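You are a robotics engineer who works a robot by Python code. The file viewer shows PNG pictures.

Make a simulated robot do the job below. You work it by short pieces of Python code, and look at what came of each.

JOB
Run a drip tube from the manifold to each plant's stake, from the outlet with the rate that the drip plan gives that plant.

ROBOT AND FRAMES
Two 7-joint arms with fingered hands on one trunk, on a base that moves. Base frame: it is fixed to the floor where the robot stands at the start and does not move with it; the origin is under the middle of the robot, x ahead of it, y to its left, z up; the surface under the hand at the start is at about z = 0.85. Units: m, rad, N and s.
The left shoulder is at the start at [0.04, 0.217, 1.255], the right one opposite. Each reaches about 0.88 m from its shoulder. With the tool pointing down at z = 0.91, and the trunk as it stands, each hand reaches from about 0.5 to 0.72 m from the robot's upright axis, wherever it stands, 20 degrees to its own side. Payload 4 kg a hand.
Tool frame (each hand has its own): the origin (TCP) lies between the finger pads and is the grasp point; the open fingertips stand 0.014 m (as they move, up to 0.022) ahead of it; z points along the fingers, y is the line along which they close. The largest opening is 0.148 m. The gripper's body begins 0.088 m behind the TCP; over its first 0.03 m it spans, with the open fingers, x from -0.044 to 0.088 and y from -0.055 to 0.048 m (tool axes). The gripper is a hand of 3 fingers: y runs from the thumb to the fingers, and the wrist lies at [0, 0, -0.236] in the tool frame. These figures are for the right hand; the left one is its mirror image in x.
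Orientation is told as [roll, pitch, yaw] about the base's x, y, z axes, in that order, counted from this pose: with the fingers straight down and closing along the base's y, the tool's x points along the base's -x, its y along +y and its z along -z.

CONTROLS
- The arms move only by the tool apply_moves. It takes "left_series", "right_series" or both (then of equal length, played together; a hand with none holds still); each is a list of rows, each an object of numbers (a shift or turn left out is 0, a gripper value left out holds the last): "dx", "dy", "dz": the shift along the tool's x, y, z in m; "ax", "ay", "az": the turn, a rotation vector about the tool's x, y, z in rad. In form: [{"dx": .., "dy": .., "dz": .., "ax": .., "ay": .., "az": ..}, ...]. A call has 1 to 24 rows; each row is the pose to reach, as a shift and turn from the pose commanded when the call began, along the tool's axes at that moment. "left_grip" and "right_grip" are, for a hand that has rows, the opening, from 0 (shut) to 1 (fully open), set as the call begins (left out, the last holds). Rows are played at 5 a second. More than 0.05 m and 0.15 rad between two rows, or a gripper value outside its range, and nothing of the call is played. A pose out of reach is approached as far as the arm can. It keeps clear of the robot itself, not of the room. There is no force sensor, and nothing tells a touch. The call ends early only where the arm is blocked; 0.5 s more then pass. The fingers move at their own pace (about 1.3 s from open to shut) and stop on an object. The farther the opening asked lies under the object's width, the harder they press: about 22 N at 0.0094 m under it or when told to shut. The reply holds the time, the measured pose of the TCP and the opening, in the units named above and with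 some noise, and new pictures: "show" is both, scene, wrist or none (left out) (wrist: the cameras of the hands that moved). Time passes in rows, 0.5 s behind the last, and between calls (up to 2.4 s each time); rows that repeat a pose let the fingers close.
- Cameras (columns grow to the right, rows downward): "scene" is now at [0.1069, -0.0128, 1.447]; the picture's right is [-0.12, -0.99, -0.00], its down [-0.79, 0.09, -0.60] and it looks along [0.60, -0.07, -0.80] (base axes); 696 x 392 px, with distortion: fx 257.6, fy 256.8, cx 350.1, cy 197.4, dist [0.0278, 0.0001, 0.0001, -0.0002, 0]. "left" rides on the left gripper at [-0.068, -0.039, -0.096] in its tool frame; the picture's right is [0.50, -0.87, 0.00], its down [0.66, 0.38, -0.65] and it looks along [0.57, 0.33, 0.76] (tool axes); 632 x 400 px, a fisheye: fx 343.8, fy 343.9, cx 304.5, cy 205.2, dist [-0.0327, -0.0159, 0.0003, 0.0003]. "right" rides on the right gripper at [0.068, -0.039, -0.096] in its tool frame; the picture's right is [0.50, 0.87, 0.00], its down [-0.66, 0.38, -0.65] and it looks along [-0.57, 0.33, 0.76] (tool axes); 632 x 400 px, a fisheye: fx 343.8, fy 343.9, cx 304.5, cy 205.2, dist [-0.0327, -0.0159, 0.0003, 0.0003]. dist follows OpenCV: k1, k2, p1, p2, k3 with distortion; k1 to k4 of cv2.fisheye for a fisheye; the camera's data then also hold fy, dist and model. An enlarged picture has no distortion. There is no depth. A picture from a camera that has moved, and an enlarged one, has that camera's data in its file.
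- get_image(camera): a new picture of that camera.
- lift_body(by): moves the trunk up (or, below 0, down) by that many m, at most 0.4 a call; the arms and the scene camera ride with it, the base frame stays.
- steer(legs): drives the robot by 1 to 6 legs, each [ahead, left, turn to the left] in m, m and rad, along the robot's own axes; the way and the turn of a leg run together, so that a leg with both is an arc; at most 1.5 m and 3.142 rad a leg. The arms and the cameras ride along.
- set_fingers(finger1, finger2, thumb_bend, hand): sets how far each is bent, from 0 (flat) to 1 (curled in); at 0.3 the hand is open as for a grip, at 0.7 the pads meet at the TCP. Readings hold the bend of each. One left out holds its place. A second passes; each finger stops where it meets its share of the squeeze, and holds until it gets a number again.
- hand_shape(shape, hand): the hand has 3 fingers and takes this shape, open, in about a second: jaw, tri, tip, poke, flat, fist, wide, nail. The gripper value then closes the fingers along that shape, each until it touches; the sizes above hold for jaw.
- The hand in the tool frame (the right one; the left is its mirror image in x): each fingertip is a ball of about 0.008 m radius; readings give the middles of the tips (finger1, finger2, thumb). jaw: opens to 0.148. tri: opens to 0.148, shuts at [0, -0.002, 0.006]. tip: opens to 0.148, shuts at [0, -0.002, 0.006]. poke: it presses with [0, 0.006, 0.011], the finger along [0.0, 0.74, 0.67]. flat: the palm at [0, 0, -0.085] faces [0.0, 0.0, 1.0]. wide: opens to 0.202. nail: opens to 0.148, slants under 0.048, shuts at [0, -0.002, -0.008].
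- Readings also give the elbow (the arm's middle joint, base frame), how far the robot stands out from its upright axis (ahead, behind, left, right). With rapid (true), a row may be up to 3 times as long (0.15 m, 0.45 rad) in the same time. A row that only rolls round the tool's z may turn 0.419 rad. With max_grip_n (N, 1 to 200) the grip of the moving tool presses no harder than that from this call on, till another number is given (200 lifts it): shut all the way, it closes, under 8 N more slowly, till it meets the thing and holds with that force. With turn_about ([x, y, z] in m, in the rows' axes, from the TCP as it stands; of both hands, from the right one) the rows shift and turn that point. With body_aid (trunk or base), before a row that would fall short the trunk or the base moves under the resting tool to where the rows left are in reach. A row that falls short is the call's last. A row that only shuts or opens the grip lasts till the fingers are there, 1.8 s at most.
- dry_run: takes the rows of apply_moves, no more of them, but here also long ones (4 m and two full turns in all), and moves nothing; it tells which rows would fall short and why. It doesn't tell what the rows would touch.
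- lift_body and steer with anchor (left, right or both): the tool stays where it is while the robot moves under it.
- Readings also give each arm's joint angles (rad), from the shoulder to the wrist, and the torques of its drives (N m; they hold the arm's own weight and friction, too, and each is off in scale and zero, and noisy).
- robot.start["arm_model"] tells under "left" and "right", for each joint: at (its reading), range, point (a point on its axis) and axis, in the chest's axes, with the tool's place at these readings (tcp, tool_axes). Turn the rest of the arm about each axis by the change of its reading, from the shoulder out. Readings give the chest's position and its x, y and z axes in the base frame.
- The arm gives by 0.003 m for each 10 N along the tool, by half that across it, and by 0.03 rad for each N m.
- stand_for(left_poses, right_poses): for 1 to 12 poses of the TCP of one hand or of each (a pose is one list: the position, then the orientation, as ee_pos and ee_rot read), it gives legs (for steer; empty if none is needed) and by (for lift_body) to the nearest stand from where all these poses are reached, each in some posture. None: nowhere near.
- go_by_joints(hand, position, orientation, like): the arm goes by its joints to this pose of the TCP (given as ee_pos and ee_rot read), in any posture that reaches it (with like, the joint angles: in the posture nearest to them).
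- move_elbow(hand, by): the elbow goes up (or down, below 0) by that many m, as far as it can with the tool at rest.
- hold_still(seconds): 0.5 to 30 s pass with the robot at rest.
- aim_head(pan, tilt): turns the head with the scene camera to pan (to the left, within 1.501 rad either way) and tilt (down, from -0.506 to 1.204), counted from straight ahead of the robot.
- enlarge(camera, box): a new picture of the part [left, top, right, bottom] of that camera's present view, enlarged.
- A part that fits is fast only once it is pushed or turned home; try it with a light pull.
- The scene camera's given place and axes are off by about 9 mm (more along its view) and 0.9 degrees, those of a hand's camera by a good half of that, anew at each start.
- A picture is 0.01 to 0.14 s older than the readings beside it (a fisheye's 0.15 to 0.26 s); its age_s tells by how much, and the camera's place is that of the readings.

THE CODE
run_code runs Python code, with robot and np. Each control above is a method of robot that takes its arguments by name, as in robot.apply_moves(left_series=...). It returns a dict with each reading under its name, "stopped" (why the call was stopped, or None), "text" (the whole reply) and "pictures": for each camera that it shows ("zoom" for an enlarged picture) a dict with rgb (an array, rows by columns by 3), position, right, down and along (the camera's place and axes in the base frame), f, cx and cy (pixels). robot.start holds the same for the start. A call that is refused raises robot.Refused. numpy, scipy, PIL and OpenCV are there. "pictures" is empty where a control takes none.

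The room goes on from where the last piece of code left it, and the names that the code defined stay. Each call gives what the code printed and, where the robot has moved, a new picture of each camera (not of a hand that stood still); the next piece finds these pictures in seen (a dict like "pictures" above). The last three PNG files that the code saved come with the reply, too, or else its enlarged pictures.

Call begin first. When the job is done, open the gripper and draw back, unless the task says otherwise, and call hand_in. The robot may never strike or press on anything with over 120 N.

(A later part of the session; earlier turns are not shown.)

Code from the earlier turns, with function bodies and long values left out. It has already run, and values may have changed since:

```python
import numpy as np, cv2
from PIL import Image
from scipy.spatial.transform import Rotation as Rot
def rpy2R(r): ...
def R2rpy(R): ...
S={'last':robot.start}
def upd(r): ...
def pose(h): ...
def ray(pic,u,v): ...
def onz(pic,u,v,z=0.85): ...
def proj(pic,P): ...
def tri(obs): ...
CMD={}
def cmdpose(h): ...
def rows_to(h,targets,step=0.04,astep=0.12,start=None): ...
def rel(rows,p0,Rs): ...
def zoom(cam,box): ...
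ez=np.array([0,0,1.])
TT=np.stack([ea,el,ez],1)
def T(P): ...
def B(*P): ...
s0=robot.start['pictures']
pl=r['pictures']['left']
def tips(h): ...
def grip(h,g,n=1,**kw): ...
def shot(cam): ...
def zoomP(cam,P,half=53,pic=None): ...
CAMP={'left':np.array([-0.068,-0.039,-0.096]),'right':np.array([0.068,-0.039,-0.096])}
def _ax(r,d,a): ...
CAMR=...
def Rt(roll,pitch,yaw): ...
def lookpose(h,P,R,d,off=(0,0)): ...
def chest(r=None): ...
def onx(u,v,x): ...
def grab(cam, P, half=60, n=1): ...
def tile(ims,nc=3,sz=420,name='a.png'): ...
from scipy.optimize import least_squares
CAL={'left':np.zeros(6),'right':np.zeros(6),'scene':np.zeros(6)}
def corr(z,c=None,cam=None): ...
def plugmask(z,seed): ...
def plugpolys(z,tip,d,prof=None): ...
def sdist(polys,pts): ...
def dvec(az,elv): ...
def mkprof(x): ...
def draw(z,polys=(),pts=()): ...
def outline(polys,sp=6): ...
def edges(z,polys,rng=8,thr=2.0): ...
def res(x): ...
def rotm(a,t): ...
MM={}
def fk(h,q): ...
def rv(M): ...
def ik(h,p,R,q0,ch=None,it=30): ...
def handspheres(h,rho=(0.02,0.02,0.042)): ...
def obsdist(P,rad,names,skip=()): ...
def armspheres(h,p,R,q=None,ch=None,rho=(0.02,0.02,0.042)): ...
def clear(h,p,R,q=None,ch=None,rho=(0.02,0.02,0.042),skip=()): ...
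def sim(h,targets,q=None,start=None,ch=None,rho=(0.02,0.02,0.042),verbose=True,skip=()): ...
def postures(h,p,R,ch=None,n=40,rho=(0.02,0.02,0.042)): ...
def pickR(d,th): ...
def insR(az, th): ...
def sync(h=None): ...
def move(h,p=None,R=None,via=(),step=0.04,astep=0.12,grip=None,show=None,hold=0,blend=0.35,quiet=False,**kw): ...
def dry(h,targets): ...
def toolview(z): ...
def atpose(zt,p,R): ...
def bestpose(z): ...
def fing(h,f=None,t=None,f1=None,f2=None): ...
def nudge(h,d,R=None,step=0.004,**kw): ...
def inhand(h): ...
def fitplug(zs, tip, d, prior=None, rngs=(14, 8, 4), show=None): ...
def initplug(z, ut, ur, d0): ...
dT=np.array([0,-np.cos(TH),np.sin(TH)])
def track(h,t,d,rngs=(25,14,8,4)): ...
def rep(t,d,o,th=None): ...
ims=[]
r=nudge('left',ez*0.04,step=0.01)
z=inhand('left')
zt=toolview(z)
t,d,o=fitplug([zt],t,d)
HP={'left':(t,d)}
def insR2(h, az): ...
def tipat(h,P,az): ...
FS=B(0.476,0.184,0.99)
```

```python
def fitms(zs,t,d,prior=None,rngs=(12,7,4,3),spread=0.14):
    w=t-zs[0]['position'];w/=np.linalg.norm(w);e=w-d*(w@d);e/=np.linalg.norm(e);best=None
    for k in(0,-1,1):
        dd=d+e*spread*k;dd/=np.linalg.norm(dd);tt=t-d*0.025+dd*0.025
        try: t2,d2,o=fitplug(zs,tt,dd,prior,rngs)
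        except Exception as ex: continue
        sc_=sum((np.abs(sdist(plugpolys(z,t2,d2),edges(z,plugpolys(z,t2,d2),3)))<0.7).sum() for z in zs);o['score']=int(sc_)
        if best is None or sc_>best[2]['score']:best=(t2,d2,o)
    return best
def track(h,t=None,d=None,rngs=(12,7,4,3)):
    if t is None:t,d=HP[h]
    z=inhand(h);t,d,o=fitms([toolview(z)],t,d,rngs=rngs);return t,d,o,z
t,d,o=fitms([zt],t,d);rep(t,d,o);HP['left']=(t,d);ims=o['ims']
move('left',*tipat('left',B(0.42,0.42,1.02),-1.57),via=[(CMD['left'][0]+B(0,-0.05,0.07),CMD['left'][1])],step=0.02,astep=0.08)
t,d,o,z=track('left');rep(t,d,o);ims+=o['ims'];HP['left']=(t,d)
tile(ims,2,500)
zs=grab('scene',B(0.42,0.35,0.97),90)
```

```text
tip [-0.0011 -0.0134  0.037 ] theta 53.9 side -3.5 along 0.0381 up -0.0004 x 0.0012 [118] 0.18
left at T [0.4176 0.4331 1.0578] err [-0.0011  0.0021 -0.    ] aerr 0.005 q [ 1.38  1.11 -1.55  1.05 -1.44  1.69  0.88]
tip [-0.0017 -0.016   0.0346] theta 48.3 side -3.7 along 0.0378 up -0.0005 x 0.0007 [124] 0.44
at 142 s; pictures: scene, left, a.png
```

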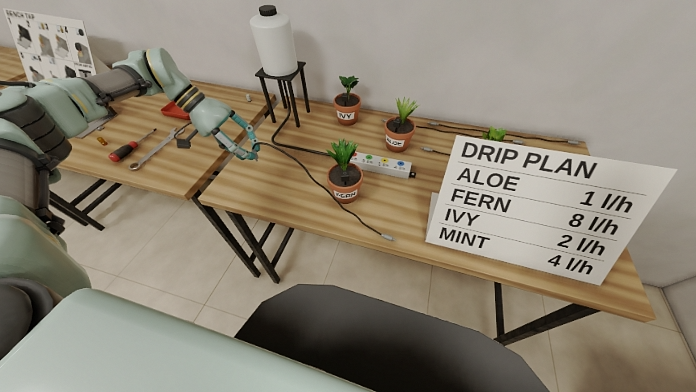

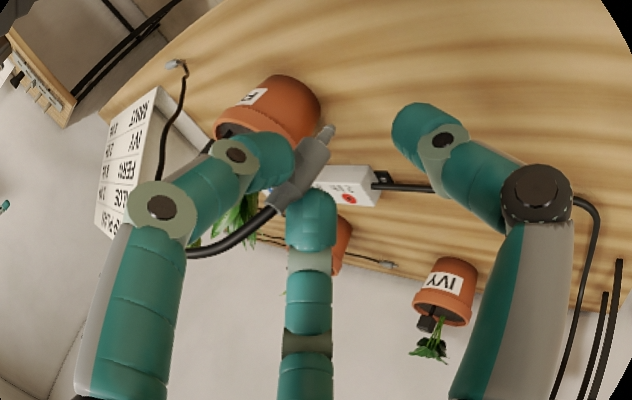

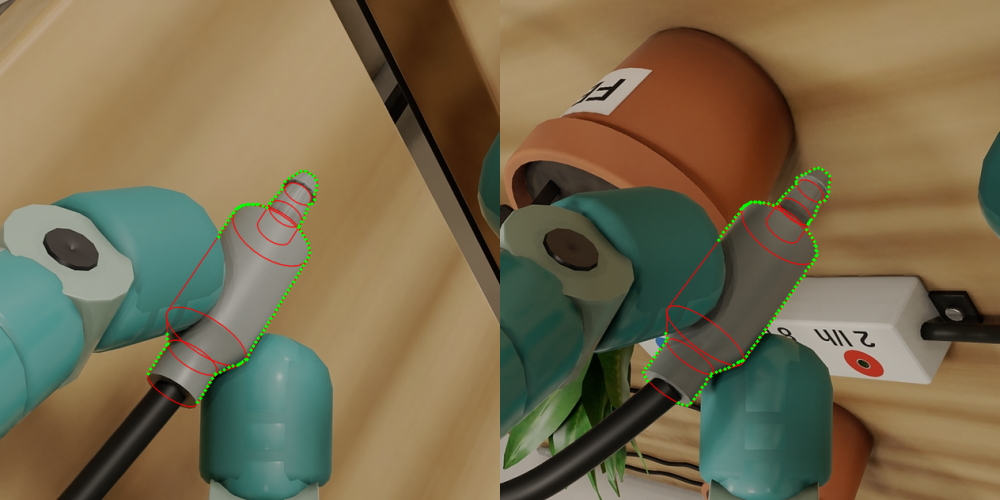

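```python
Image.fromarray(zs['rgb']).save('b.png')
sync('right');print(T(CMD['right'][0]),R2rpy(TT.T@CMD['right'][1]),S['last']['right_joint angles'])
sc=shot('scene');PB=onz(sc,387,237,0.857);print(T(PB))
OPEN=(0.082,0.082,0.082)
def lookR(h,P,camp,roll=0.):
    # tool pose with the camera at camp looking at P; roll 0 has the picture upside down (fingers pointing most downward)
    w=P-camp;w/=np.linalg.norm(w);dn=ez-w*(w@ez);dn/=np.linalg.norm(dn);rt=np.cross(dn,w)
    C=np.stack([rt,dn,w],1)@Rot.from_rotvec([0,0,roll]).as_matrix();R=C@CAMR[h].T
    return camp-R@CAMP[h],R
tg=[lookR('right',PB,B(0.30,-0.08,1.08)),lookR('right',PB,B(0.24,0.04,1.04)),lookR('right',FS,B(0.30,0.04,1.13))]
for p,R in tg:print(T(p),R2rpy(TT.T@R))
sim('right',[(B(0.25,-0.2,1.15),Rt(0,0,1.5))]+tg,rho=OPEN)
```

```text
[ 0.2176 -0.4559  1.2357] [ 0.002  0.004 -0.009] [0.087, 2.009, 0.007, 2.044, -1.676, 1.756, 1.459]
[0.3971 0.0293 0.857 ]
[ 0.3433 -0.0316  0.9745] [-0.0667  0.1151  0.3169]
[0.3179 0.0345 0.9438] [-0.0013  0.0024 -0.5916]
[0.3803 0.1055 1.062 ] [ 0.1565 -0.2636  0.1415]
[ 0.25 -0.2   1.15] q [-0.78  2.49  0.73  2.34 -1.58  1.14  1.08] err 0.0 [(0.142, 'signB', 'tip'), (0.15, 'signC', 'tip'), (0.198, 'signA', 'tip')]
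[ 0.3433 -0.0316  0.9745] q [-1.13  2.55  0.8   2.14 -1.72  0.93  2.37] err 0.17 [(0.031, 'signA', 'tip'), (0.06, 'signB', 'j2'), (0.1, 'signC', 'palm')]
[0.3179 0.0345 0.9438] q [-1.13  2.55  0.75  2.07 -1.42  0.73  2.98] err 0.221 [(0.04, 'signA', 'tip'), (0.071, 'signB', 'j2'), (0.08, 'table', 'tip')]
[0.3803 0.1055 1.062 ] q [-1.13  2.55  0.99  2.23 -2.07  0.74  2.98] err 0.215 [(0.038, 'fernleaf', 'tip'), (0.069, 'fernstake', 'tip'), (0.088, 'fernpot', 'tip')]
at 142 s; pictures: b.png
```

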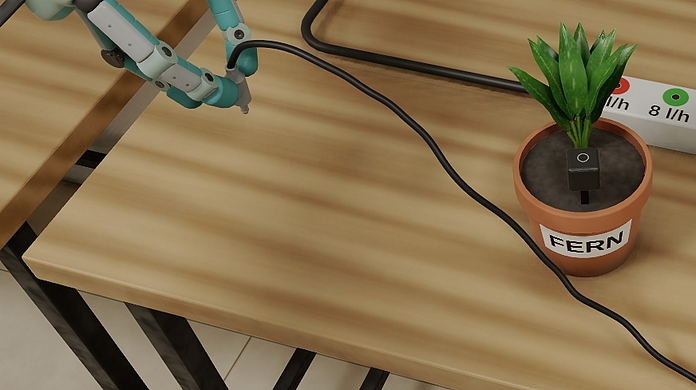

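```python
pv=(B(0.25,-0.10,1.15),Rt(0,0,0.2))
sim('right',[pv]+tg,rho=OPEN)
for o in postures('right',*pv)[:8]:print(o)
```

```text
[ 0.25 -0.1   1.15] q [-1.13  2.55  1.25  2.3  -1.77  1.47  2.55] err 0.022 [(0.159, 'signB', 'tip'), (0.172, 'signC', 'tip'), (0.207, 'signA', 'tip')]
[ 0.3433 -0.0316  0.9745] q [-1.13  2.55  0.8   2.15 -1.73  0.93  2.38] err 0.17 [(0.031, 'signA', 'tip'), (0.06, 'signB', 'j2'), (0.1, 'signC', 'palm')]
[0.3179 0.0345 0.9438] q [-1.13  2.55  0.75  2.07 -1.42  0.73  2.98] err 0.221 [(0.04, 'signA', 'tip'), (0.071, 'signB', 'j2'), (0.08, 'table', 'tip')]
[0.3803 0.1055 1.062 ] q [-1.13  2.55  0.99  2.23 -2.07  0.74  2.98] err 0.215 [(0.038, 'fernleaf', 'tip'), (0.069, 'fernstake', 'tip'), (0.088, 'fernpot', 'tip')]
(0.2480165654182107, array([ 1.4477,  0.5018, -1.2243,  2.2653, -2.3529,  2.3619,  2.2382]), array([ 0.268 , -0.3668,  1.3042]))
(0.22222352061883743, array([ 1.3903,  0.4811, -1.1535,  2.2648,  2.6401, -2.4938,  0.966 ]), array([ 0.2687, -0.3606,  1.2866]))
(0.06889689391433862, array([ 1.3211,  0.4509, -1.0671,  2.2657,  2.7934, -2.6988,  1.1424]), array([ 0.2688, -0.3515,  1.2649]))
(0.02801200476724608, array([ 1.2893,  0.4339, -1.0266,  2.2649, -2.7733,  2.8343,  1.8685]), array([ 0.2687, -0.3462,  1.2548]))
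(0.020187290996464213, array([ 2.4916,  0.1452, -2.5454,  2.2645, -1.0959,  0.6651,  2.4588]), array([ 0.1763, -0.2504,  1.6094]))
at 142 s; pictures: none, as the robot has not moved
```

```python
def margin(h,q): return float(np.minimum(q-MM[h]['lo'],MM[h]['hi']-q).min())
def ikm(h,p,R,q0,ch=None,n=25):
    # IK, then slide along the null space away from the joint limits
    q,e=ik(h,p,R,q0,ch,60)
    if e>0.002:return q,e
    m=MM[h]
    def cost(q): return np.sum(1/(q-m['lo']+0.05)+1/(m['hi']-q+0.05))+1/(abs(np.sin(q[5]/2))+0.05)*0.3
    for k in range(n):
        pp_,RR,pts,axs=fk(h,q);J=np.vstack([np.cross(axs,pp_-pts).T,axs.T]);nv=np.linalg.svd(J)[2][-1]
        s=1 if cost(q+0.01*nv)<cost(q-0.01*nv) else -1
        q2,e2=ik(h,p,R,np.clip(q+s*0.15*nv,m['lo']+.02,m['hi']-.02),ch,10)
        if e2>0.002 or cost(q2)>=cost(q):break
        q,e=q2,e2
    return q,e
SEEDS=[np.array(s) for s in([1.5,0.5,-1.5,1.6,-1.8,1.6,-1.],[1.5,0.5,-1.5,1.6,-1.8,1.6,1.5],[1.0,0.8,-1.0,1.5,2.0,-1.8,0.],[0.4,0.5,-0.2,1.5,0,-1.5,0.],[0.4,0.5,-0.2,1.5,0,1.5,0.])]
def viewsearch(h,P,camp,ch=None,rolls=np.arange(-2,2.1,0.5),seeds=SEEDS[:2]):
    out=[]
    for ro in rolls:
        p,R=lookR(h,P,camp,ro)
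        for s in seeds:
            q,e=ikm(h,p,R,s,ch)
            if e<0.002:out.append((round(margin(h,q),2),ro,np.round(q,2),clear(h,p,R,q,ch,OPEN)[0],T(p-0.236*R[:,2])))
    for o in out:print(o)
viewsearch('right',FS,B(0.33,0.05,1.10))
```

```text
(0.11, np.float64(-1.0), array([ 1.69, -0.29, -2.16,  1.66, -2.76,  1.69,  2.36]), (0.04, 'fernleaf', 'tip'), array([0.2383, 0.138 , 1.1979]))
(0.1, np.float64(-1.0), array([ 1.7 , -0.3 , -2.17,  1.66, -2.74,  1.68,  2.38]), (0.04, 'fernleaf', 'tip'), array([0.2383, 0.138 , 1.1979]))
(0.29, np.float64(-0.5), array([ 1.61, -0.11, -1.93,  1.61, -2.53,  1.54,  2.45]), (0.021, 'fernleaf', 'tip'), array([0.2934, 0.1144, 1.2424]))
(0.29, np.float64(-0.5), array([ 1.61, -0.11, -1.92,  1.61, -2.53,  1.54,  2.45]), (0.021, 'fernleaf', 'tip'), array([0.2934, 0.1144, 1.2424]))
(0.46, np.float64(0.0), array([ 1.44,  0.06, -1.64,  1.56, -2.38,  1.47,  2.48]), (0.007, 'fernleaf', 'tip'), array([0.3489, 0.0671, 1.2584]))
(0.46, np.float64(0.0), array([ 1.44,  0.06, -1.64,  1.56, -2.38,  1.47,  2.48]), (0.007, 'fernleaf', 'tip'), array([0.3489, 0.0671, 1.2584]))
(0.46, np.float64(0.5), array([ 1.23,  0.17, -1.36,  1.51, -2.23,  1.39,  2.54]), (0.009, 'fernleaf', 'tip'), array([0.3912, 0.0077, 1.2422]))
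(0.4, np.float64(1.0), array([ 0.96,  0.2 , -1.02,  1.48, -2.15,  1.36,  2.6 ]), (0.022, 'fernleaf', 'tip'), array([ 0.4099, -0.0492,  1.1976]))
(0.33, np.float64(1.5), array([ 0.66,  0.12, -0.64,  1.48, -2.16,  1.37,  2.68]), (0.035, 'signC', 'wrist'), array([ 0.4004, -0.0897,  1.1356]))
(0.55, np.float64(2.0), array([ 1.28,  0.36, -2.02,  1.5 , -1.98, -0.5 , -1.62]), (0.026, 'signB', 'wrist'), array([ 0.365 , -0.1039,  1.0714]))
(0.73, np.float64(2.0), array([ 1.18,  0.39, -1.84,  1.5 ,  0.61,  0.38,  1.53]), (0.026, 'signB', 'wrist'), array([ 0.365 , -0.1039,  1.0714]))
at 142 s; pictures: none, as the robot has not moved
```

```python
def simj(h,q1,q0=None,rho=OPEN):
    q0=np.array(S['last'][h+'_joint angles']) if q0 is None else q0;c,Rc=chest();worst={};tr=[]
    for s in np.linspace(0,1,25):
        q=q0+(q1-q0)*s;p,R,_,_=fk(h,q);p=c+Rc@p;R=Rc@R;tr.append(T(p))
        for d,n,w in clear(h,p,R,q,None,rho):
            if d<worst.get(n,(9,))[0]:worst[n]=(d,n,w)
    print(sorted(worst.values())[:3],np.round(np.array(tr)[::4],2).tolist())
def goj(h,p,R,q):
    r=upd(robot.go_by_joints(hand=h,position=[float(x) for x in p],orientation=[float(x) for x in R2rpy(R)],like=[float(x) for x in q]));sync(h)
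    print(h,'at',T(pose(h)[0]),np.round(r[h+'_joint angles'],2));return r
VR=lookR('right',FS,B(0.25,0.02,1.12),0.3)
q,e=ikm('right',*VR,SEEDS[1]);print(q,e,T(VR[0]),clear('right',*VR,q,None,OPEN)[:2]);simj('right',q)
```

```text
[ 1.1825  0.2549 -1.3146  1.9856 -2.652   1.7308  2.7327] 1.3318146379789496e-06 [0.3392 0.0858 1.0646] [(0.087, 'fernleaf', 'tip'), (0.119, 'fernstake', 'tip')]
[(0.001, 'signB', 'tip'), (0.051, 'signC', 'tip'), (0.065, 'signA', 'tip')] [[0.21, -0.45, 1.24], [0.23, -0.45, 1.16], [0.26, -0.4, 1.08], [0.3, -0.3, 1.03], [0.34, -0.17, 1.02], [0.36, -0.04, 1.03], [0.34, 0.09, 1.06]]
at 142 s; pictures: none, as the robot has not moved
```

```python
for P_,R_ in [(B(0.25,-0.15,1.25),Rt(0,-0.3,0.5)),(B(0.26,-0.3,1.25),Rt(0,0,0.5)),(B(0.28,-0.1,1.25),VR[1])]:
    qi,e=ikm('right',P_,R_,q);print(np.round(qi,2),e);simj('right',qi)
    sim('right',[(B(0.3,0.0,1.18),VR[1]),VR],q=qi,start=(P_,R_),rho=OPEN)
```

```text
[ 1.91  0.81 -1.36  2.44 -1.95  1.89  2.12] 1.5528384334025553e-06
[(0.184, 'signC', 'tip'), (0.202, 'signB', 'tip'), (0.241, 'signA', 'tip')] [[0.21, -0.45, 1.24], [0.21, -0.43, 1.21], [0.22, -0.38, 1.19], [0.24, -0.31, 1.19], [0.25, -0.24, 1.2], [0.26, -0.18, 1.23], [0.25, -0.15, 1.25]]
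[0.3  0.   1.18] q [ 1.54  0.51 -1.32  2.27 -2.26  1.67  2.91] err 0.0 [(0.163, 'signC', 'tip'), (0.165, 'signB', 'tip'), (0.207, 'signA', 'tip')]
[0.3392 0.0858 1.0646] q [ 1.34  0.28 -1.5   1.99 -2.5   1.52  2.92] err 0.0 [(0.087, 'fernleaf', 'tip'), (0.119, 'fernstake', 'tip'), (0.12, 'signA', 'tip')]
[ 2.05  1.1  -1.62  2.15 -1.95  2.19  1.37] 1.7589392229005525e-06
[(0.198, 'signC', 'tip'), (0.209, 'signB', 'tip'), (0.248, 'signA', 'tip')] [[0.21, -0.45, 1.24], [0.2, -0.45, 1.21], [0.2, -0.43, 1.19], [0.22, -0.39, 1.18], [0.24, -0.34, 1.19], [0.25, -0.31, 1.21], [0.26, -0.3, 1.25]]
[0.3  0.   1.18] q [ 1.56  0.51 -1.35  2.27 -2.24  1.64  2.92] err 0.0 [(0.153, 'signC', 'tip'), (0.165, 'signB', 'tip'), (0.207, 'signA', 'tip')]
[0.3392 0.0858 1.0646] q [ 1.35  0.28 -1.52  1.99 -2.49  1.49  2.94] err 0.0 [(0.087, 'fernleaf', 'tip'), (0.119, 'fernstake', 'tip'), (0.12, 'signA', 'tip')]
[ 1.43  0.7  -0.85  2.34 -2.17  2.07  2.56] 2.3457710611063446e-06
[(0.144, 'signC', 'tip'), (0.172, 'signB', 'tip'), (0.232, 'signA', 'tip')] [[0.21, -0.45, 1.24], [0.21, -0.43, 1.21], [0.23, -0.39, 1.18], [0.26, -0.32, 1.18], [0.28, -0.25, 1.19], [0.29, -0.17, 1.22], [0.28, -0.1, 1.25]]
[0.3  0.   1.18] q [ 1.34  0.44 -1.08  2.27 -2.46  2.    2.7 ] err 0.0 [(0.161, 'signC', 'tip'), (0.165, 'signB', 'tip'), (0.207, 'signA', 'tip')]
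[0.3392 0.0858 1.0646] q [ 1.14  0.24 -1.27  1.99 -2.7   1.79  2.68] err 0.0 [(0.087, 'fernleaf', 'tip'), (0.119, 'fernstake', 'tip'), (0.12, 'signA', 'tip')]
at 142 s; pictures: none, as the robot has not moved
```

```python
goj('right',P_,R_,qi)
SV=[]
upd(robot.hold_still(seconds=0.5));SV.append(grab('right',FS,40))
move('right',B(0.3,0.0,1.18),VR[1]);SV.append(grab('right',FS,40))
move('right',*VR);SV.append(grab('right',FS,53))
tile([s['rgb'] for s in SV],3,500)
```

```text
right at [ 0.281  -0.0987  1.2534] [ 1.44  0.69 -0.84  2.35 -2.17  2.1   2.58]
right at T [ 0.2989 -0.0022  1.1798] err [-0.0011 -0.0022 -0.0002] aerr 0.009 q [ 1.33  0.44 -1.07  2.3  -2.47  2.01  2.72]
right at T [0.34   0.0857 1.0647] err [ 0.0007 -0.0001  0.0001] aerr 0.008 q [ 1.14  0.25 -1.26  2.01 -2.71  1.8   2.68]
at 150 s; pictures: scene, right, a.png
```

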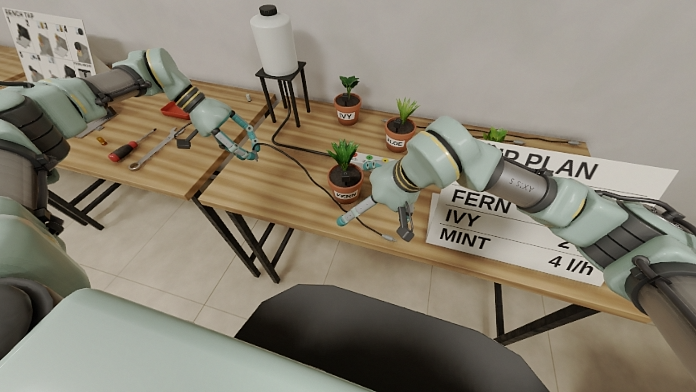

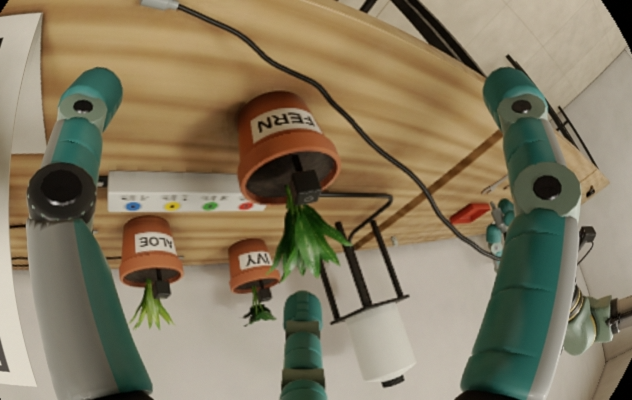

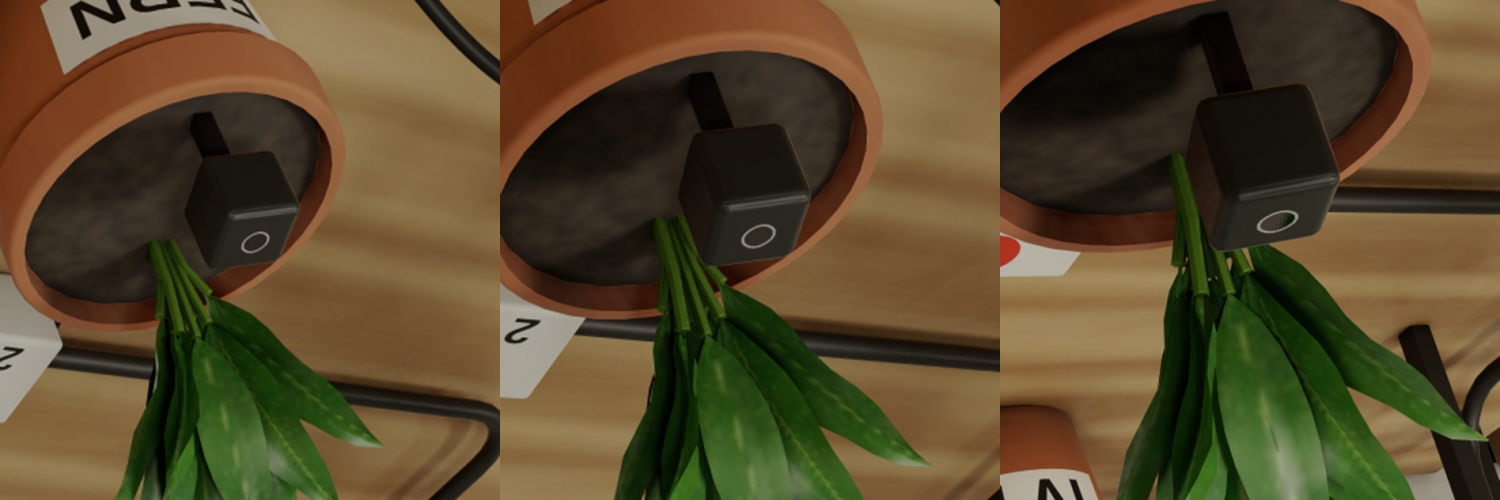

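```python
k=632/500
obs=[(SV[0],255*k,242*k),(SV[1],258*k,236*k),(SV[2],277*k,222*k)]
P,e=tri(obs);print(T(P),e)
for n,uv in dict(leaftip=[(382,446),(430,465),(487,437)],stem=[(160,243),(168,220),(190,160)]).items():
    Q,e=tri([(s,u*k,v*k) for s,(u,v) in zip(SV,uv)][:2 if n=='stem' else 3]);print(n,T(Q),e)
FS=P
sim('left',[tipat('left',FS+B(-0.02,0.10,0.04),-1.57),tipat('left',FS+B(-0.0,0.04,0.015),-1.57)],skip=['fernleaf'])
move('left',*tipat('left',FS+B(-0.02,0.10,0.04),-1.57),step=0.02)
a1=grab('left',FS,70)
move('left',*tipat('left',FS+B(-0.01,0.05,0.015),-1.57),step=0.02)
a2=grab('left',FS,70);a3=grab('right',FS,110);a4=grab('scene',FS,58)
tile([a1['rgb'],a2['rgb'],a3['rgb'],a4['rgb']],2,632)
```

```text
[0.4749 0.1896 0.9839] [0.0004, 0.0013, 0.0014]
leaftip [0.5205 0.2636 1.0146] [0.0006, 0.0012, 0.0018]
stem [0.5185 0.2012 0.9414] [0.0, 0.0]
[0.4543 0.3006 1.0604] q [ 1.32  0.97 -1.47  1.24 -1.37  1.46  1.22] err 0.0 [(0.108, 'fernstake', 'tip'), (0.111, 'fernpot', 'tip'), (0.17, 'table', 'tip')]
[0.4743 0.2406 1.0354] q [ 1.28  0.85 -1.47  1.23 -1.38  1.34  1.34] err 0.0 [(0.049, 'fernstake', 'tip'), (0.054, 'fernpot', 'tip'), (0.145, 'table', 'tip')]
left at T [0.4541 0.3004 1.0606] err [-0.0002 -0.0002  0.0002] aerr 0.002 q [ 1.33  0.98 -1.49  1.25 -1.34  1.44  1.22]
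left at T [0.4638 0.2498 1.0365] err [-0.0004 -0.0008  0.0011] aerr 0.005 q [ 1.28  0.9  -1.48  1.28 -1.35  1.32  1.34]
at 157 s; pictures: scene, left, a.png
```

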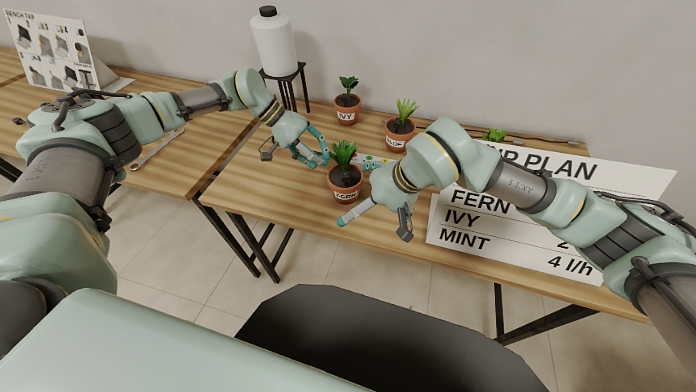

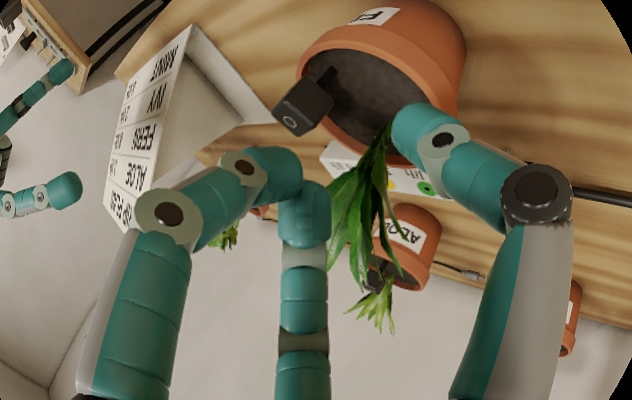

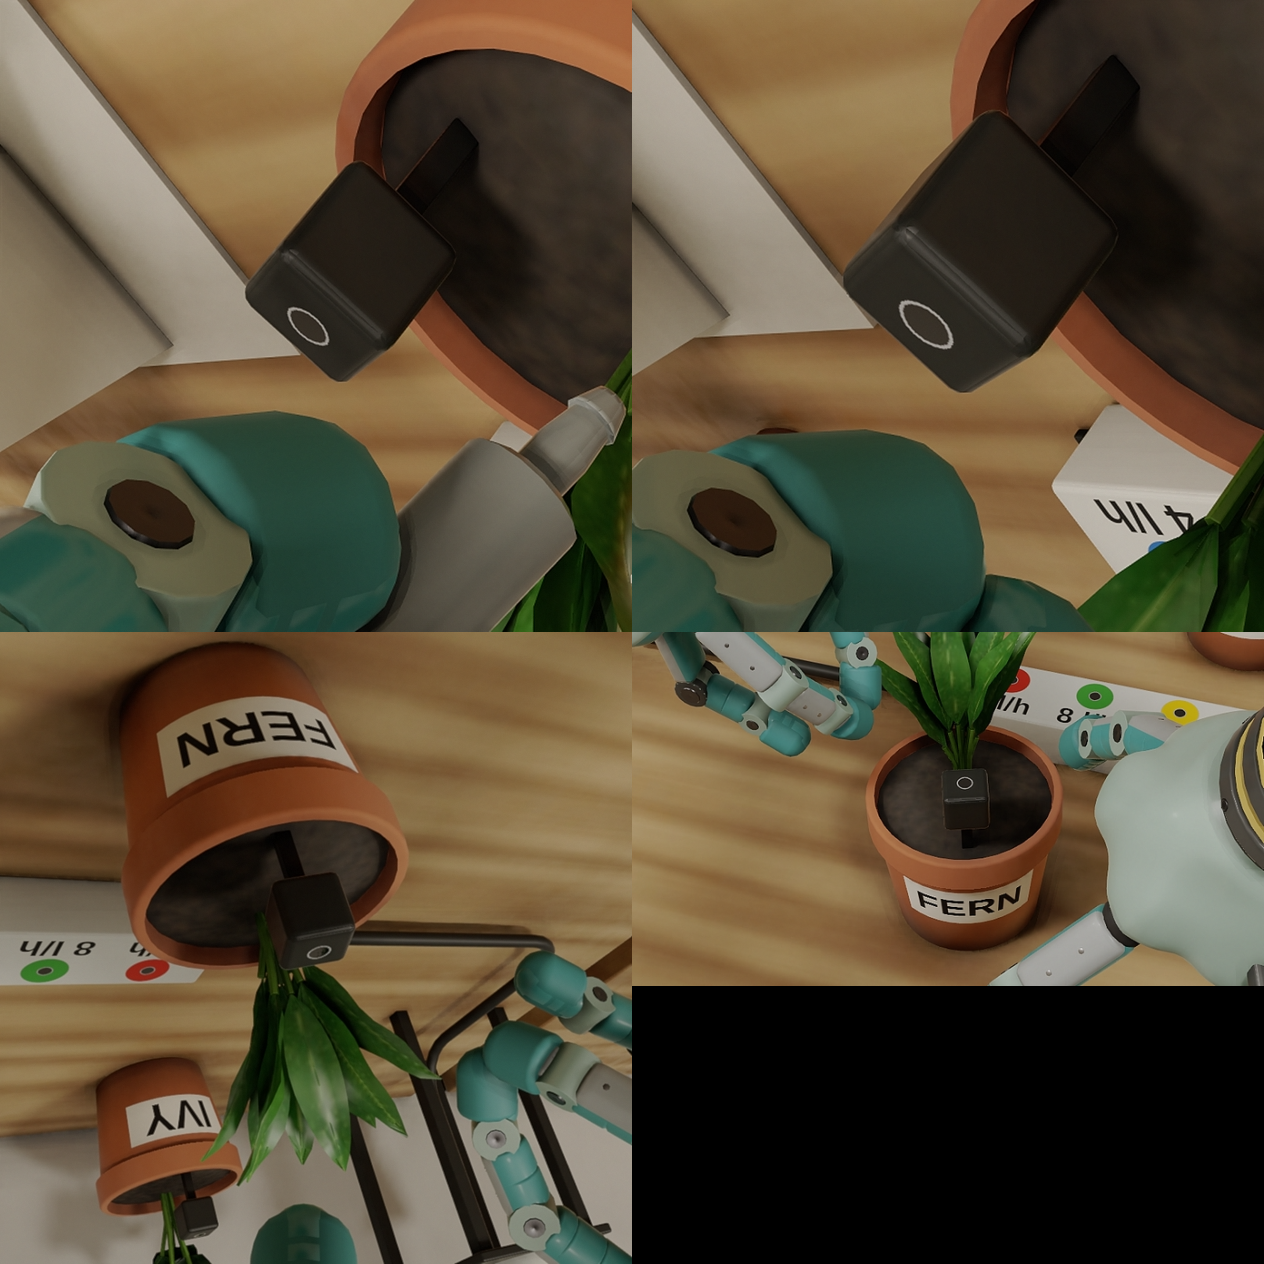

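```python
tips('left')
Image.fromarray(np.hstack([a1['full']['rgb'],a3['full']['rgb']])).save('b.png')
move('left',CMD['left'][0]+B(-0.02,0.15,0.08))
move('right',B(0.28,-0.1,1.25),VR[1],via=[(B(0.3,0.0,1.18),VR[1])])
r=upd(robot.aim_head(pan=0.3,tilt=1.15))
```

```text
left fingers 0.0345 [0.7, 0.71, 0.5] [[-0.0056, 0.004, 0.0062], [0.0057, 0.0021, 0.0059], [0.0008, -0.0452, 0.0064]]
left at T [0.4445 0.3991 1.116 ] err [ 0.0004 -0.0012  0.0002] aerr 0.003 q [ 1.46  1.05 -1.53  1.02 -1.41  1.78  0.9 ]
right at T [ 0.2798 -0.1008  1.2505] err [-0.0002 -0.0008  0.0005] aerr 0.008 q [ 1.45  0.7  -0.85  2.36 -2.15  2.07  2.58]
at 162 s; pictures: scene, right, left, b.png
```

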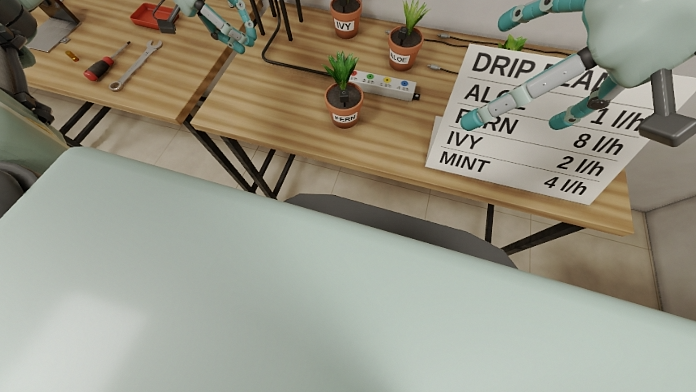

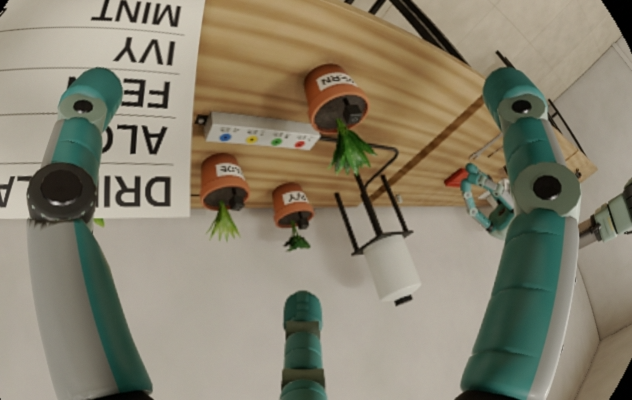

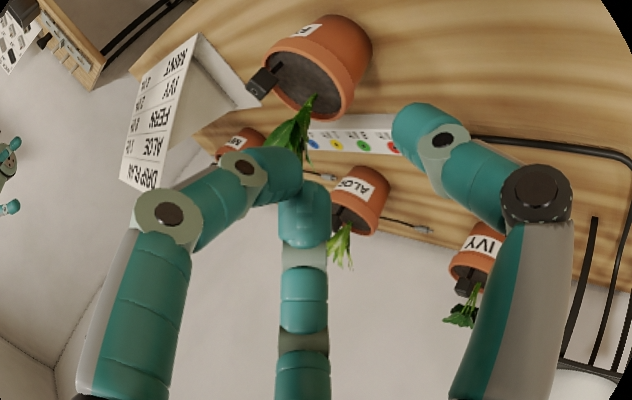

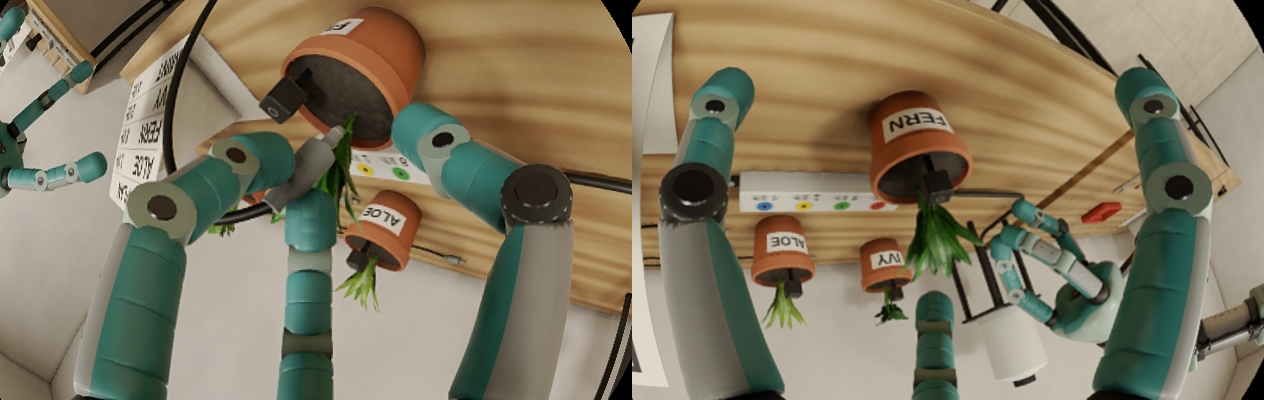

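```python
upd(robot.hand_shape(shape='jaw',hand='left'))
tg=[(B(0.27,0.35,1.12),Rt(0,0,0.3))]
sim('left',tg,rho=OPEN)
move('left',*tg[0])
a=shot('left');Image.fromarray(a['rgb']).resize((1264,800),Image.BICUBIC).save('a.png')
```

```text
[0.27 0.35 1.12] q [ 1.89  1.25 -1.86  2.2  -2.07  1.85 -0.91] err 0.0 [(0.108, 'fernleaf', 'tip'), (0.178, 'fernstake', 'tip'), (0.185, 'fernpot', 'tip')]
left at T [0.2708 0.3508 1.1208] err [0.0008 0.0008 0.0008] aerr 0.005 q [ 1.91  1.26 -1.87  2.21 -2.07  1.86 -0.92]
at 169 s; pictures: scene, left, a.png
```

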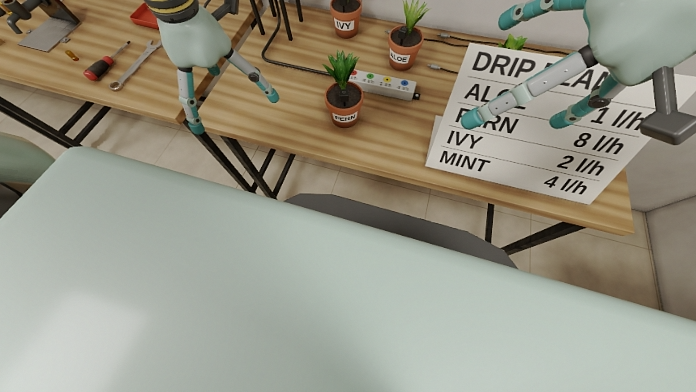

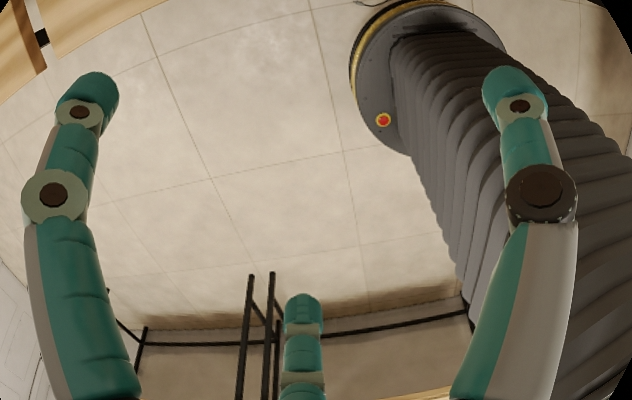

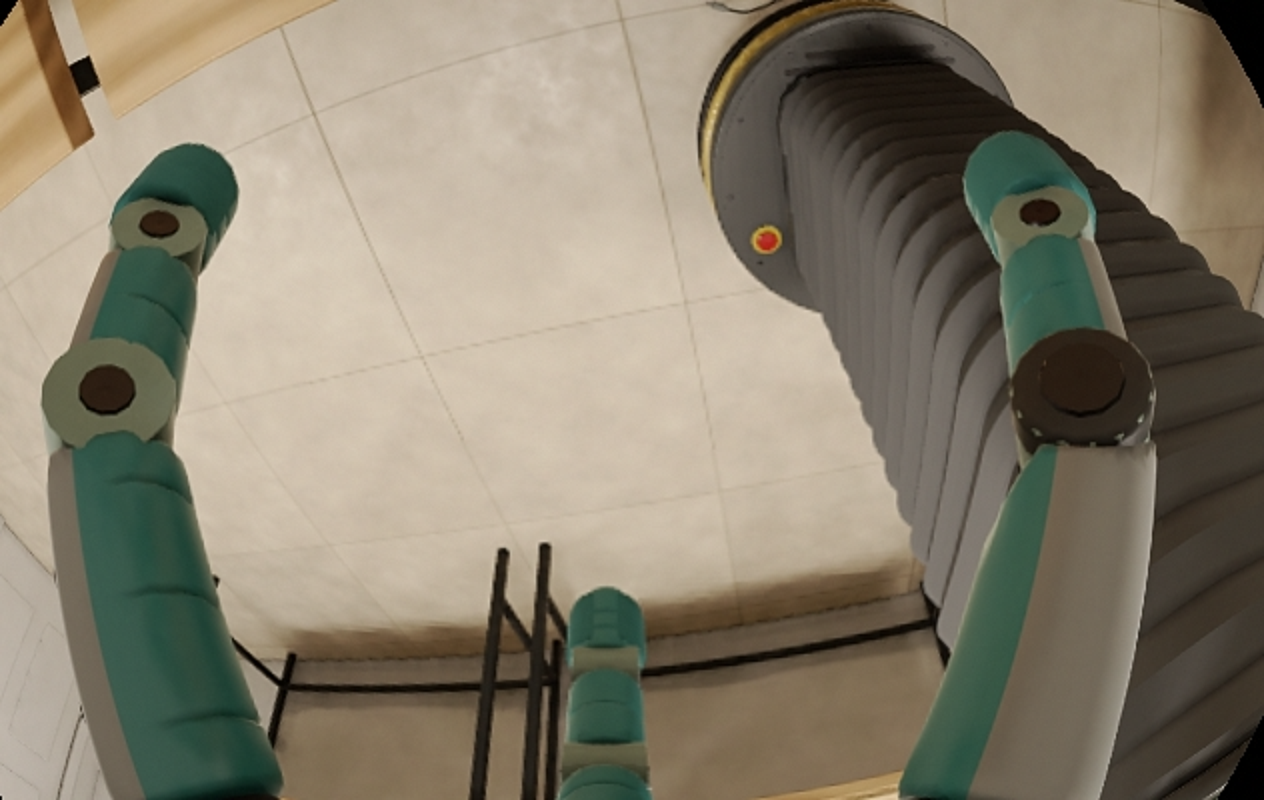

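```python
print(T(onz(a,358,3,0.005)))
tg=[(B(0.27,0.32,1.12),Rt(0,-0.6,0.4))]
sim('left',tg,rho=OPEN)
move('left',*tg[0])
a=shot('left');Image.fromarray(a['rgb']).resize((1264,800),Image.BICUBIC).save('a.png')
z=zoomP('left',B(0.25,0.0,0.0),130,a);Image.fromarray(z['rgb']).save('b.png')
for uv in [(0,0)]:pass
```

```text
[0.1671 0.1892 0.005 ]
[0.27 0.32 1.12] q [ 1.76  1.15 -1.82  2.49 -2.7   1.93 -0.43] err 0.051 [(0.169, 'fernleaf', 'tip'), (0.2, 'fernstake', 'tip'), (0.218, 'fernpot', 'tip')]
SHORT 0.0151 0.259 ['t: 170.6', 'left_gripper_width: 0.1478', 'left hand out of reach, approached as far as the arm can: row 4 (row 4: joint 4 at its end (1 is at the shoulder); short by 0.004 m and 0.052 rad)', 'right_gripper_width: 0.1478']
left at T [0.2716 0.335  1.1205] err [0.0016 0.015  0.0005] aerr 0.259 q [ 1.88  1.27 -1.87  2.52 -2.45  1.84 -0.53]
at 171 s; pictures: scene, left, a.png, b.png
```

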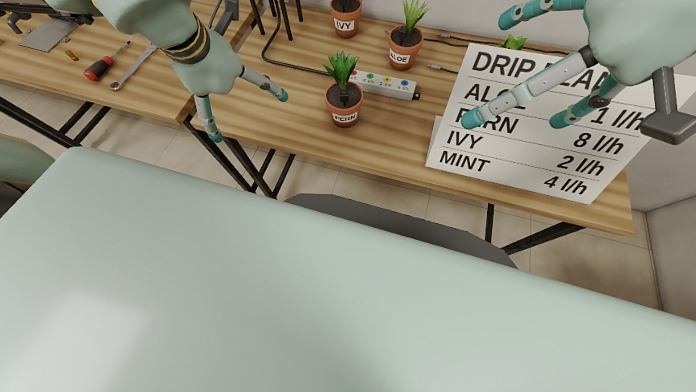

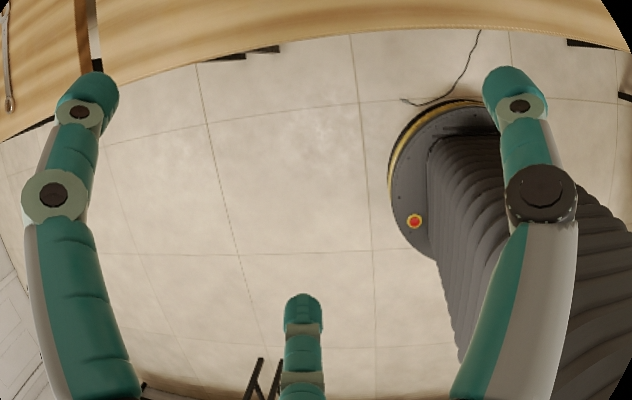

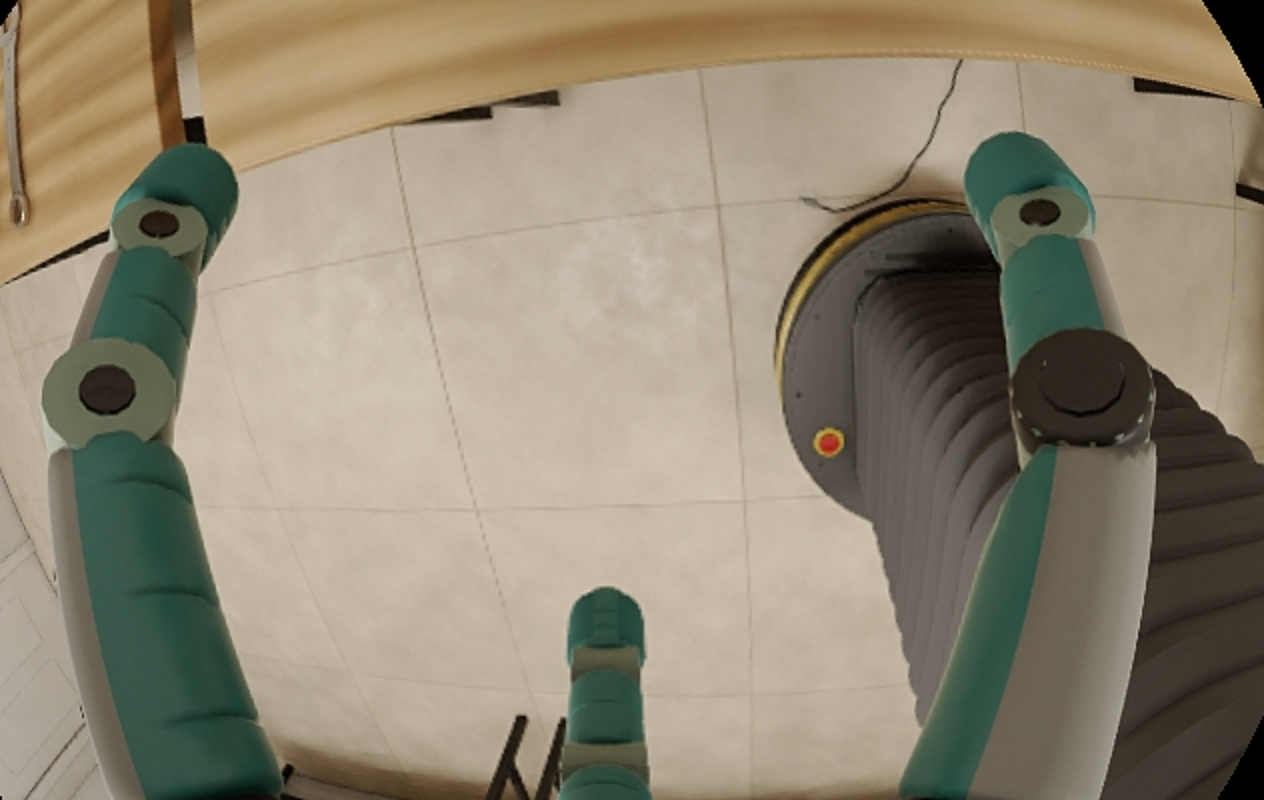

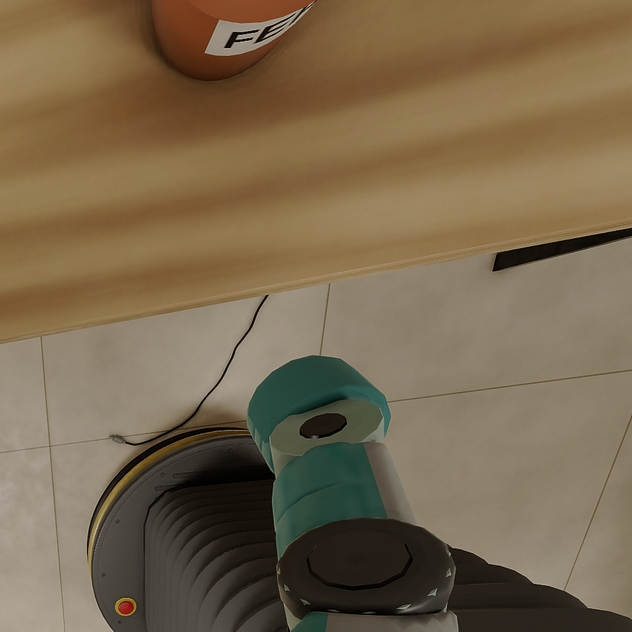

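```python
for uv in [(404,100),(420,105),(447,93),(464,72),(470,52),(481,30),(260,358),(283,355),(246,57),(279,50),(567,43),(618,96)]:print(uv,T(onz(corr(a,cam='left'),*uv,0.003)))
print('rear table edge',[T(onz(pl,u,v,0.85)) for u,v in [(10,290),(140,345),(330,392)]])
print(S['last']['stands out'],T(np.r_[S['last']['robot x, y, heading'][:2],0]))
move('left',B(0.30,0.30,1.2),Rt(0,0,0.3))
r=upd(robot.steer(legs=[[-0.16,0,0]]));sync()
r=upd(robot.aim_head(pan=1.5,tilt=0.6));Image.fromarray(r['pictures']['scene']['rgb']).save('a.png');lk=r['pictures']['scene']
r=upd(robot.aim_head(pan=0,tilt=1.1))
```

```text
(404, 100) [0.1801 0.1919 0.003 ]
(420, 105) [0.1588 0.1353 0.003 ]
(447, 93) [0.1983 0.0311 0.003 ]
(464, 72) [ 0.2739 -0.0411  0.003 ]
(470, 52) [ 0.3477 -0.0726  0.003 ]
(481, 30) [ 0.4318 -0.1278  0.003 ]
(260, 358) [-1.1144  1.0011  0.003 ]
(283, 355) [-1.0735  0.8567  0.003 ]
(246, 57) [0.4092 0.7398 0.003 ]
(279, 50) [0.4117 0.6118 0.003 ]
(567, 43) [ 0.4141 -0.5292  0.003 ]
(618, 96) [ 0.22   -0.8435  0.003 ]
rear table edge [array([-1.0783,  1.2197,  0.85  ]), array([-1.023 ,  0.5651,  0.85  ]), array([-1.0668, -0.3103,  0.85  ])]
[0.466, 0.276, 0.623, 0.511] [-0.1041  0.0019  0.    ]
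left at T [0.2992 0.2972 1.1999] err [-0.0008 -0.0028 -0.0001] aerr 0.007 q [ 2.01  1.07 -1.76  2.11 -1.96  2.   -0.9 ]
at 178 s; pictures: scene, right, left, a.png
```

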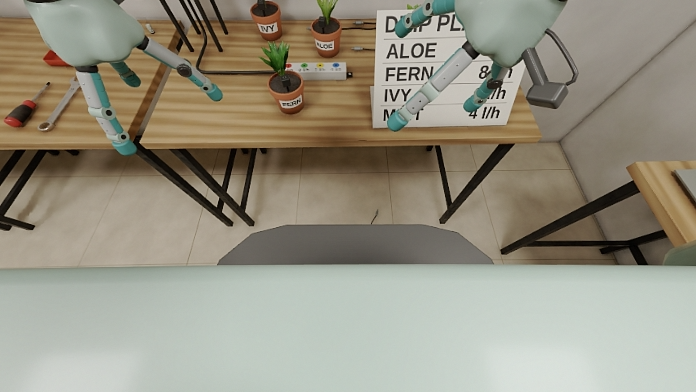

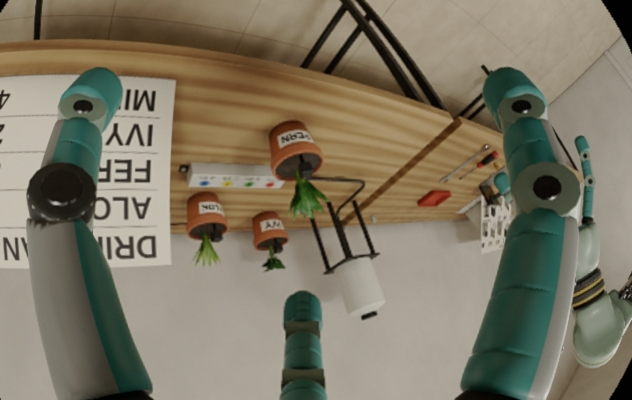

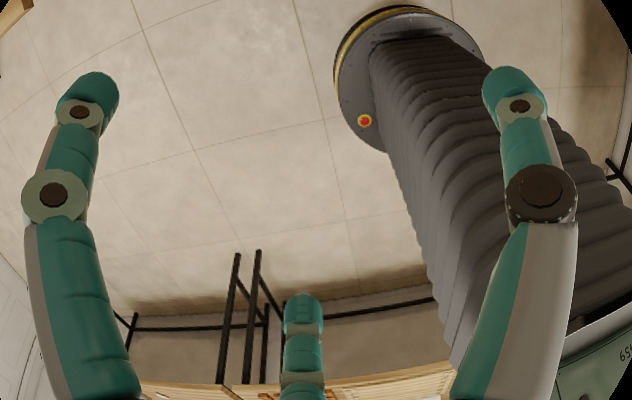

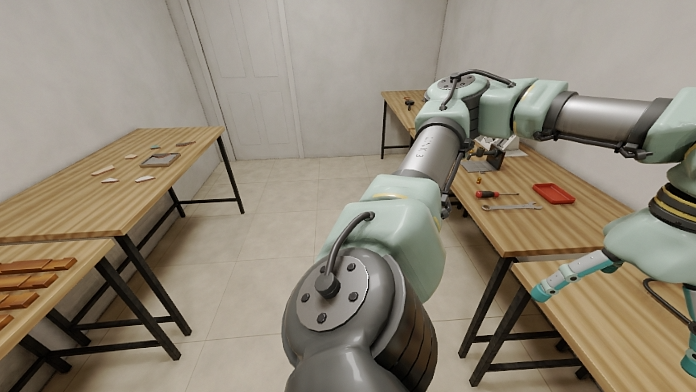

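```python
r=upd(robot.steer(legs=[[0,0,np.pi/2]]));sync();print(r['robot x, y, heading'],T(np.r_[r['robot x, y, heading'][:2],0]))
Lp=[(77,113),(51,195),(523,106),(545,188),(303,293)];Rpx=[(523,106),(546,187),(83,106),(61,187),(302,291)]
def tv(h,c):
    o=dict(s0[h]);o.update(position=CAMP[h],right=CAMR[h][:,0],down=CAMR[h][:,1],along=CAMR[h][:,2]);o['camR']=CAMR[h];return corr(o,c)
tl=tv('left',CAL['left']);X=[]
uf=np.array([-0.866,0.5,0]);nf=np.array([-0.5,-0.866,0])
for i,uv in enumerate(Lp):
    o,w=ray(tl,*uv)
    n,off=(nf,0.008) if i<2 else ((np.array([-1.,0,0]),0.008) if i<4 else (None,None))
    X.append(o+w*(off-o@n)/(w@n) if n is not None else o+w*0.185)
X=np.array(X);print(X, [ (x@uf,x[2]) for x in X[:2]])
Xr=X*[-1,1,1]
s=least_squares(lambda c:np.r_[(proj(tv('right',c),Xr)-np.array(Rpx)).ravel()/1.0,c[:3]/0.004,c[3:]/0.007],np.zeros(6),x_scale=1e-3);print(s.x,s.fun)
CAL['right']=s.x
G=B(0.172,0.07,0.003);c,Rc=chest();chlow=(c-ez*0.5,Rc)
for yaw in np.arange(0.35-np.pi/2,6,np.pi):
    R=Rt(0,0,yaw);print('yaw',yaw)
    for o in postures('right',G+ez*0.012,R,chlow,30)[:4]:print(o)
```

```text
[-0.2419, 0.1012, 1.151] [-0.2622  0.0006  0.    ]
[[-0.0722  0.0324 -0.0176]
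 [-0.0625  0.0268 -0.0484]
 [-0.008  -0.0793 -0.0154]
 [-0.008  -0.0672 -0.0465]
 [ 0.0648  0.0373  0.0101]] [(np.float64(0.07875103891229568), np.float64(-0.01755242424729765)), (np.float64(0.06753034175225102), np.float64(-0.048446854903424603))]
[ 0.0007  0.0011 -0.0002  0.0016  0.0012  0.0068] [-0.9497  0.8857  0.792   0.2371 -0.4555  0.9172 -0.1903 -1.1805  0.8242
 -0.8481  0.1784  0.2706 -0.042   0.2266  0.1783  0.9674]
yaw -1.2207963267948965
(0.7028829046442084, array([-0.1146,  0.6364, -1.0213,  0.7378, -2.151 ,  0.283 , -1.9333]), array([0.1486, 0.0154, 0.524 ]))
(0.6715702115780209, array([-0.1629,  0.6064, -0.8425,  0.7357, -2.1908,  0.3474, -2.0757]), array([0.1416, 0.0043, 0.5207]))
(0.5430805714931668, array([-0.1798,  0.1417,  0.7744,  0.7354,  0.5692, -0.8571,  0.4071]), array([ 0.0241, -0.0054,  0.4756]))
(0.477377914299999, array([-0.2557,  0.4923, -0.3678,  0.7365, -2.385 ,  0.5218, -2.4009]), array([ 0.1145, -0.0197,  0.5091]))
yaw 1.9207963267948966
(0.7006329100043249, array([-0.2077,  0.5662, -0.6514,  0.7355,  1.0937, -0.4172, -1.9989]), array([ 0.1322, -0.0067,  0.5165]))
(0.6337882328225524, array([-0.1897,  0.5843, -0.7324,  0.7358, -2.2286,  0.3877,  0.9881]), array([ 0.1365, -0.0022,  0.5184]))
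(0.6187591569136184, array([-0.2763,  0.3353,  0.1273,  0.7358,  0.8547, -0.6929, -2.3832]), array([ 0.075 , -0.0285,  0.4937]))
(0.446085302413711, array([-0.2437,  0.23  ,  0.4543,  0.7362,  0.7178, -0.7878, -2.5559]), array([ 0.0475, -0.0217,  0.4836]))
yaw 5.062388980384689
(0.702882904644213, array([-0.1146,  0.6364, -1.0213,  0.7378, -2.151 ,  0.283 , -1.9333]), array([0.1486, 0.0154, 0.524 ]))
(0.6715702115780324, array([-0.1629,  0.6064, -0.8425,  0.7357, -2.1908,  0.3474, -2.0757]), array([0.1416, 0.0043, 0.5207]))
(0.5430805714931667, array([-0.1798,  0.1417,  0.7744,  0.7354,  0.5692, -0.8571,  0.4071]), array([ 0.0241, -0.0054,  0.4756]))
(0.47737791430022325, array([-0.2557,  0.4923, -0.3678,  0.7365, -2.385 ,  0.5218, -2.4009]), array([ 0.1145, -0.0197,  0.5091]))
at 182 s; pictures: scene, right, left
```

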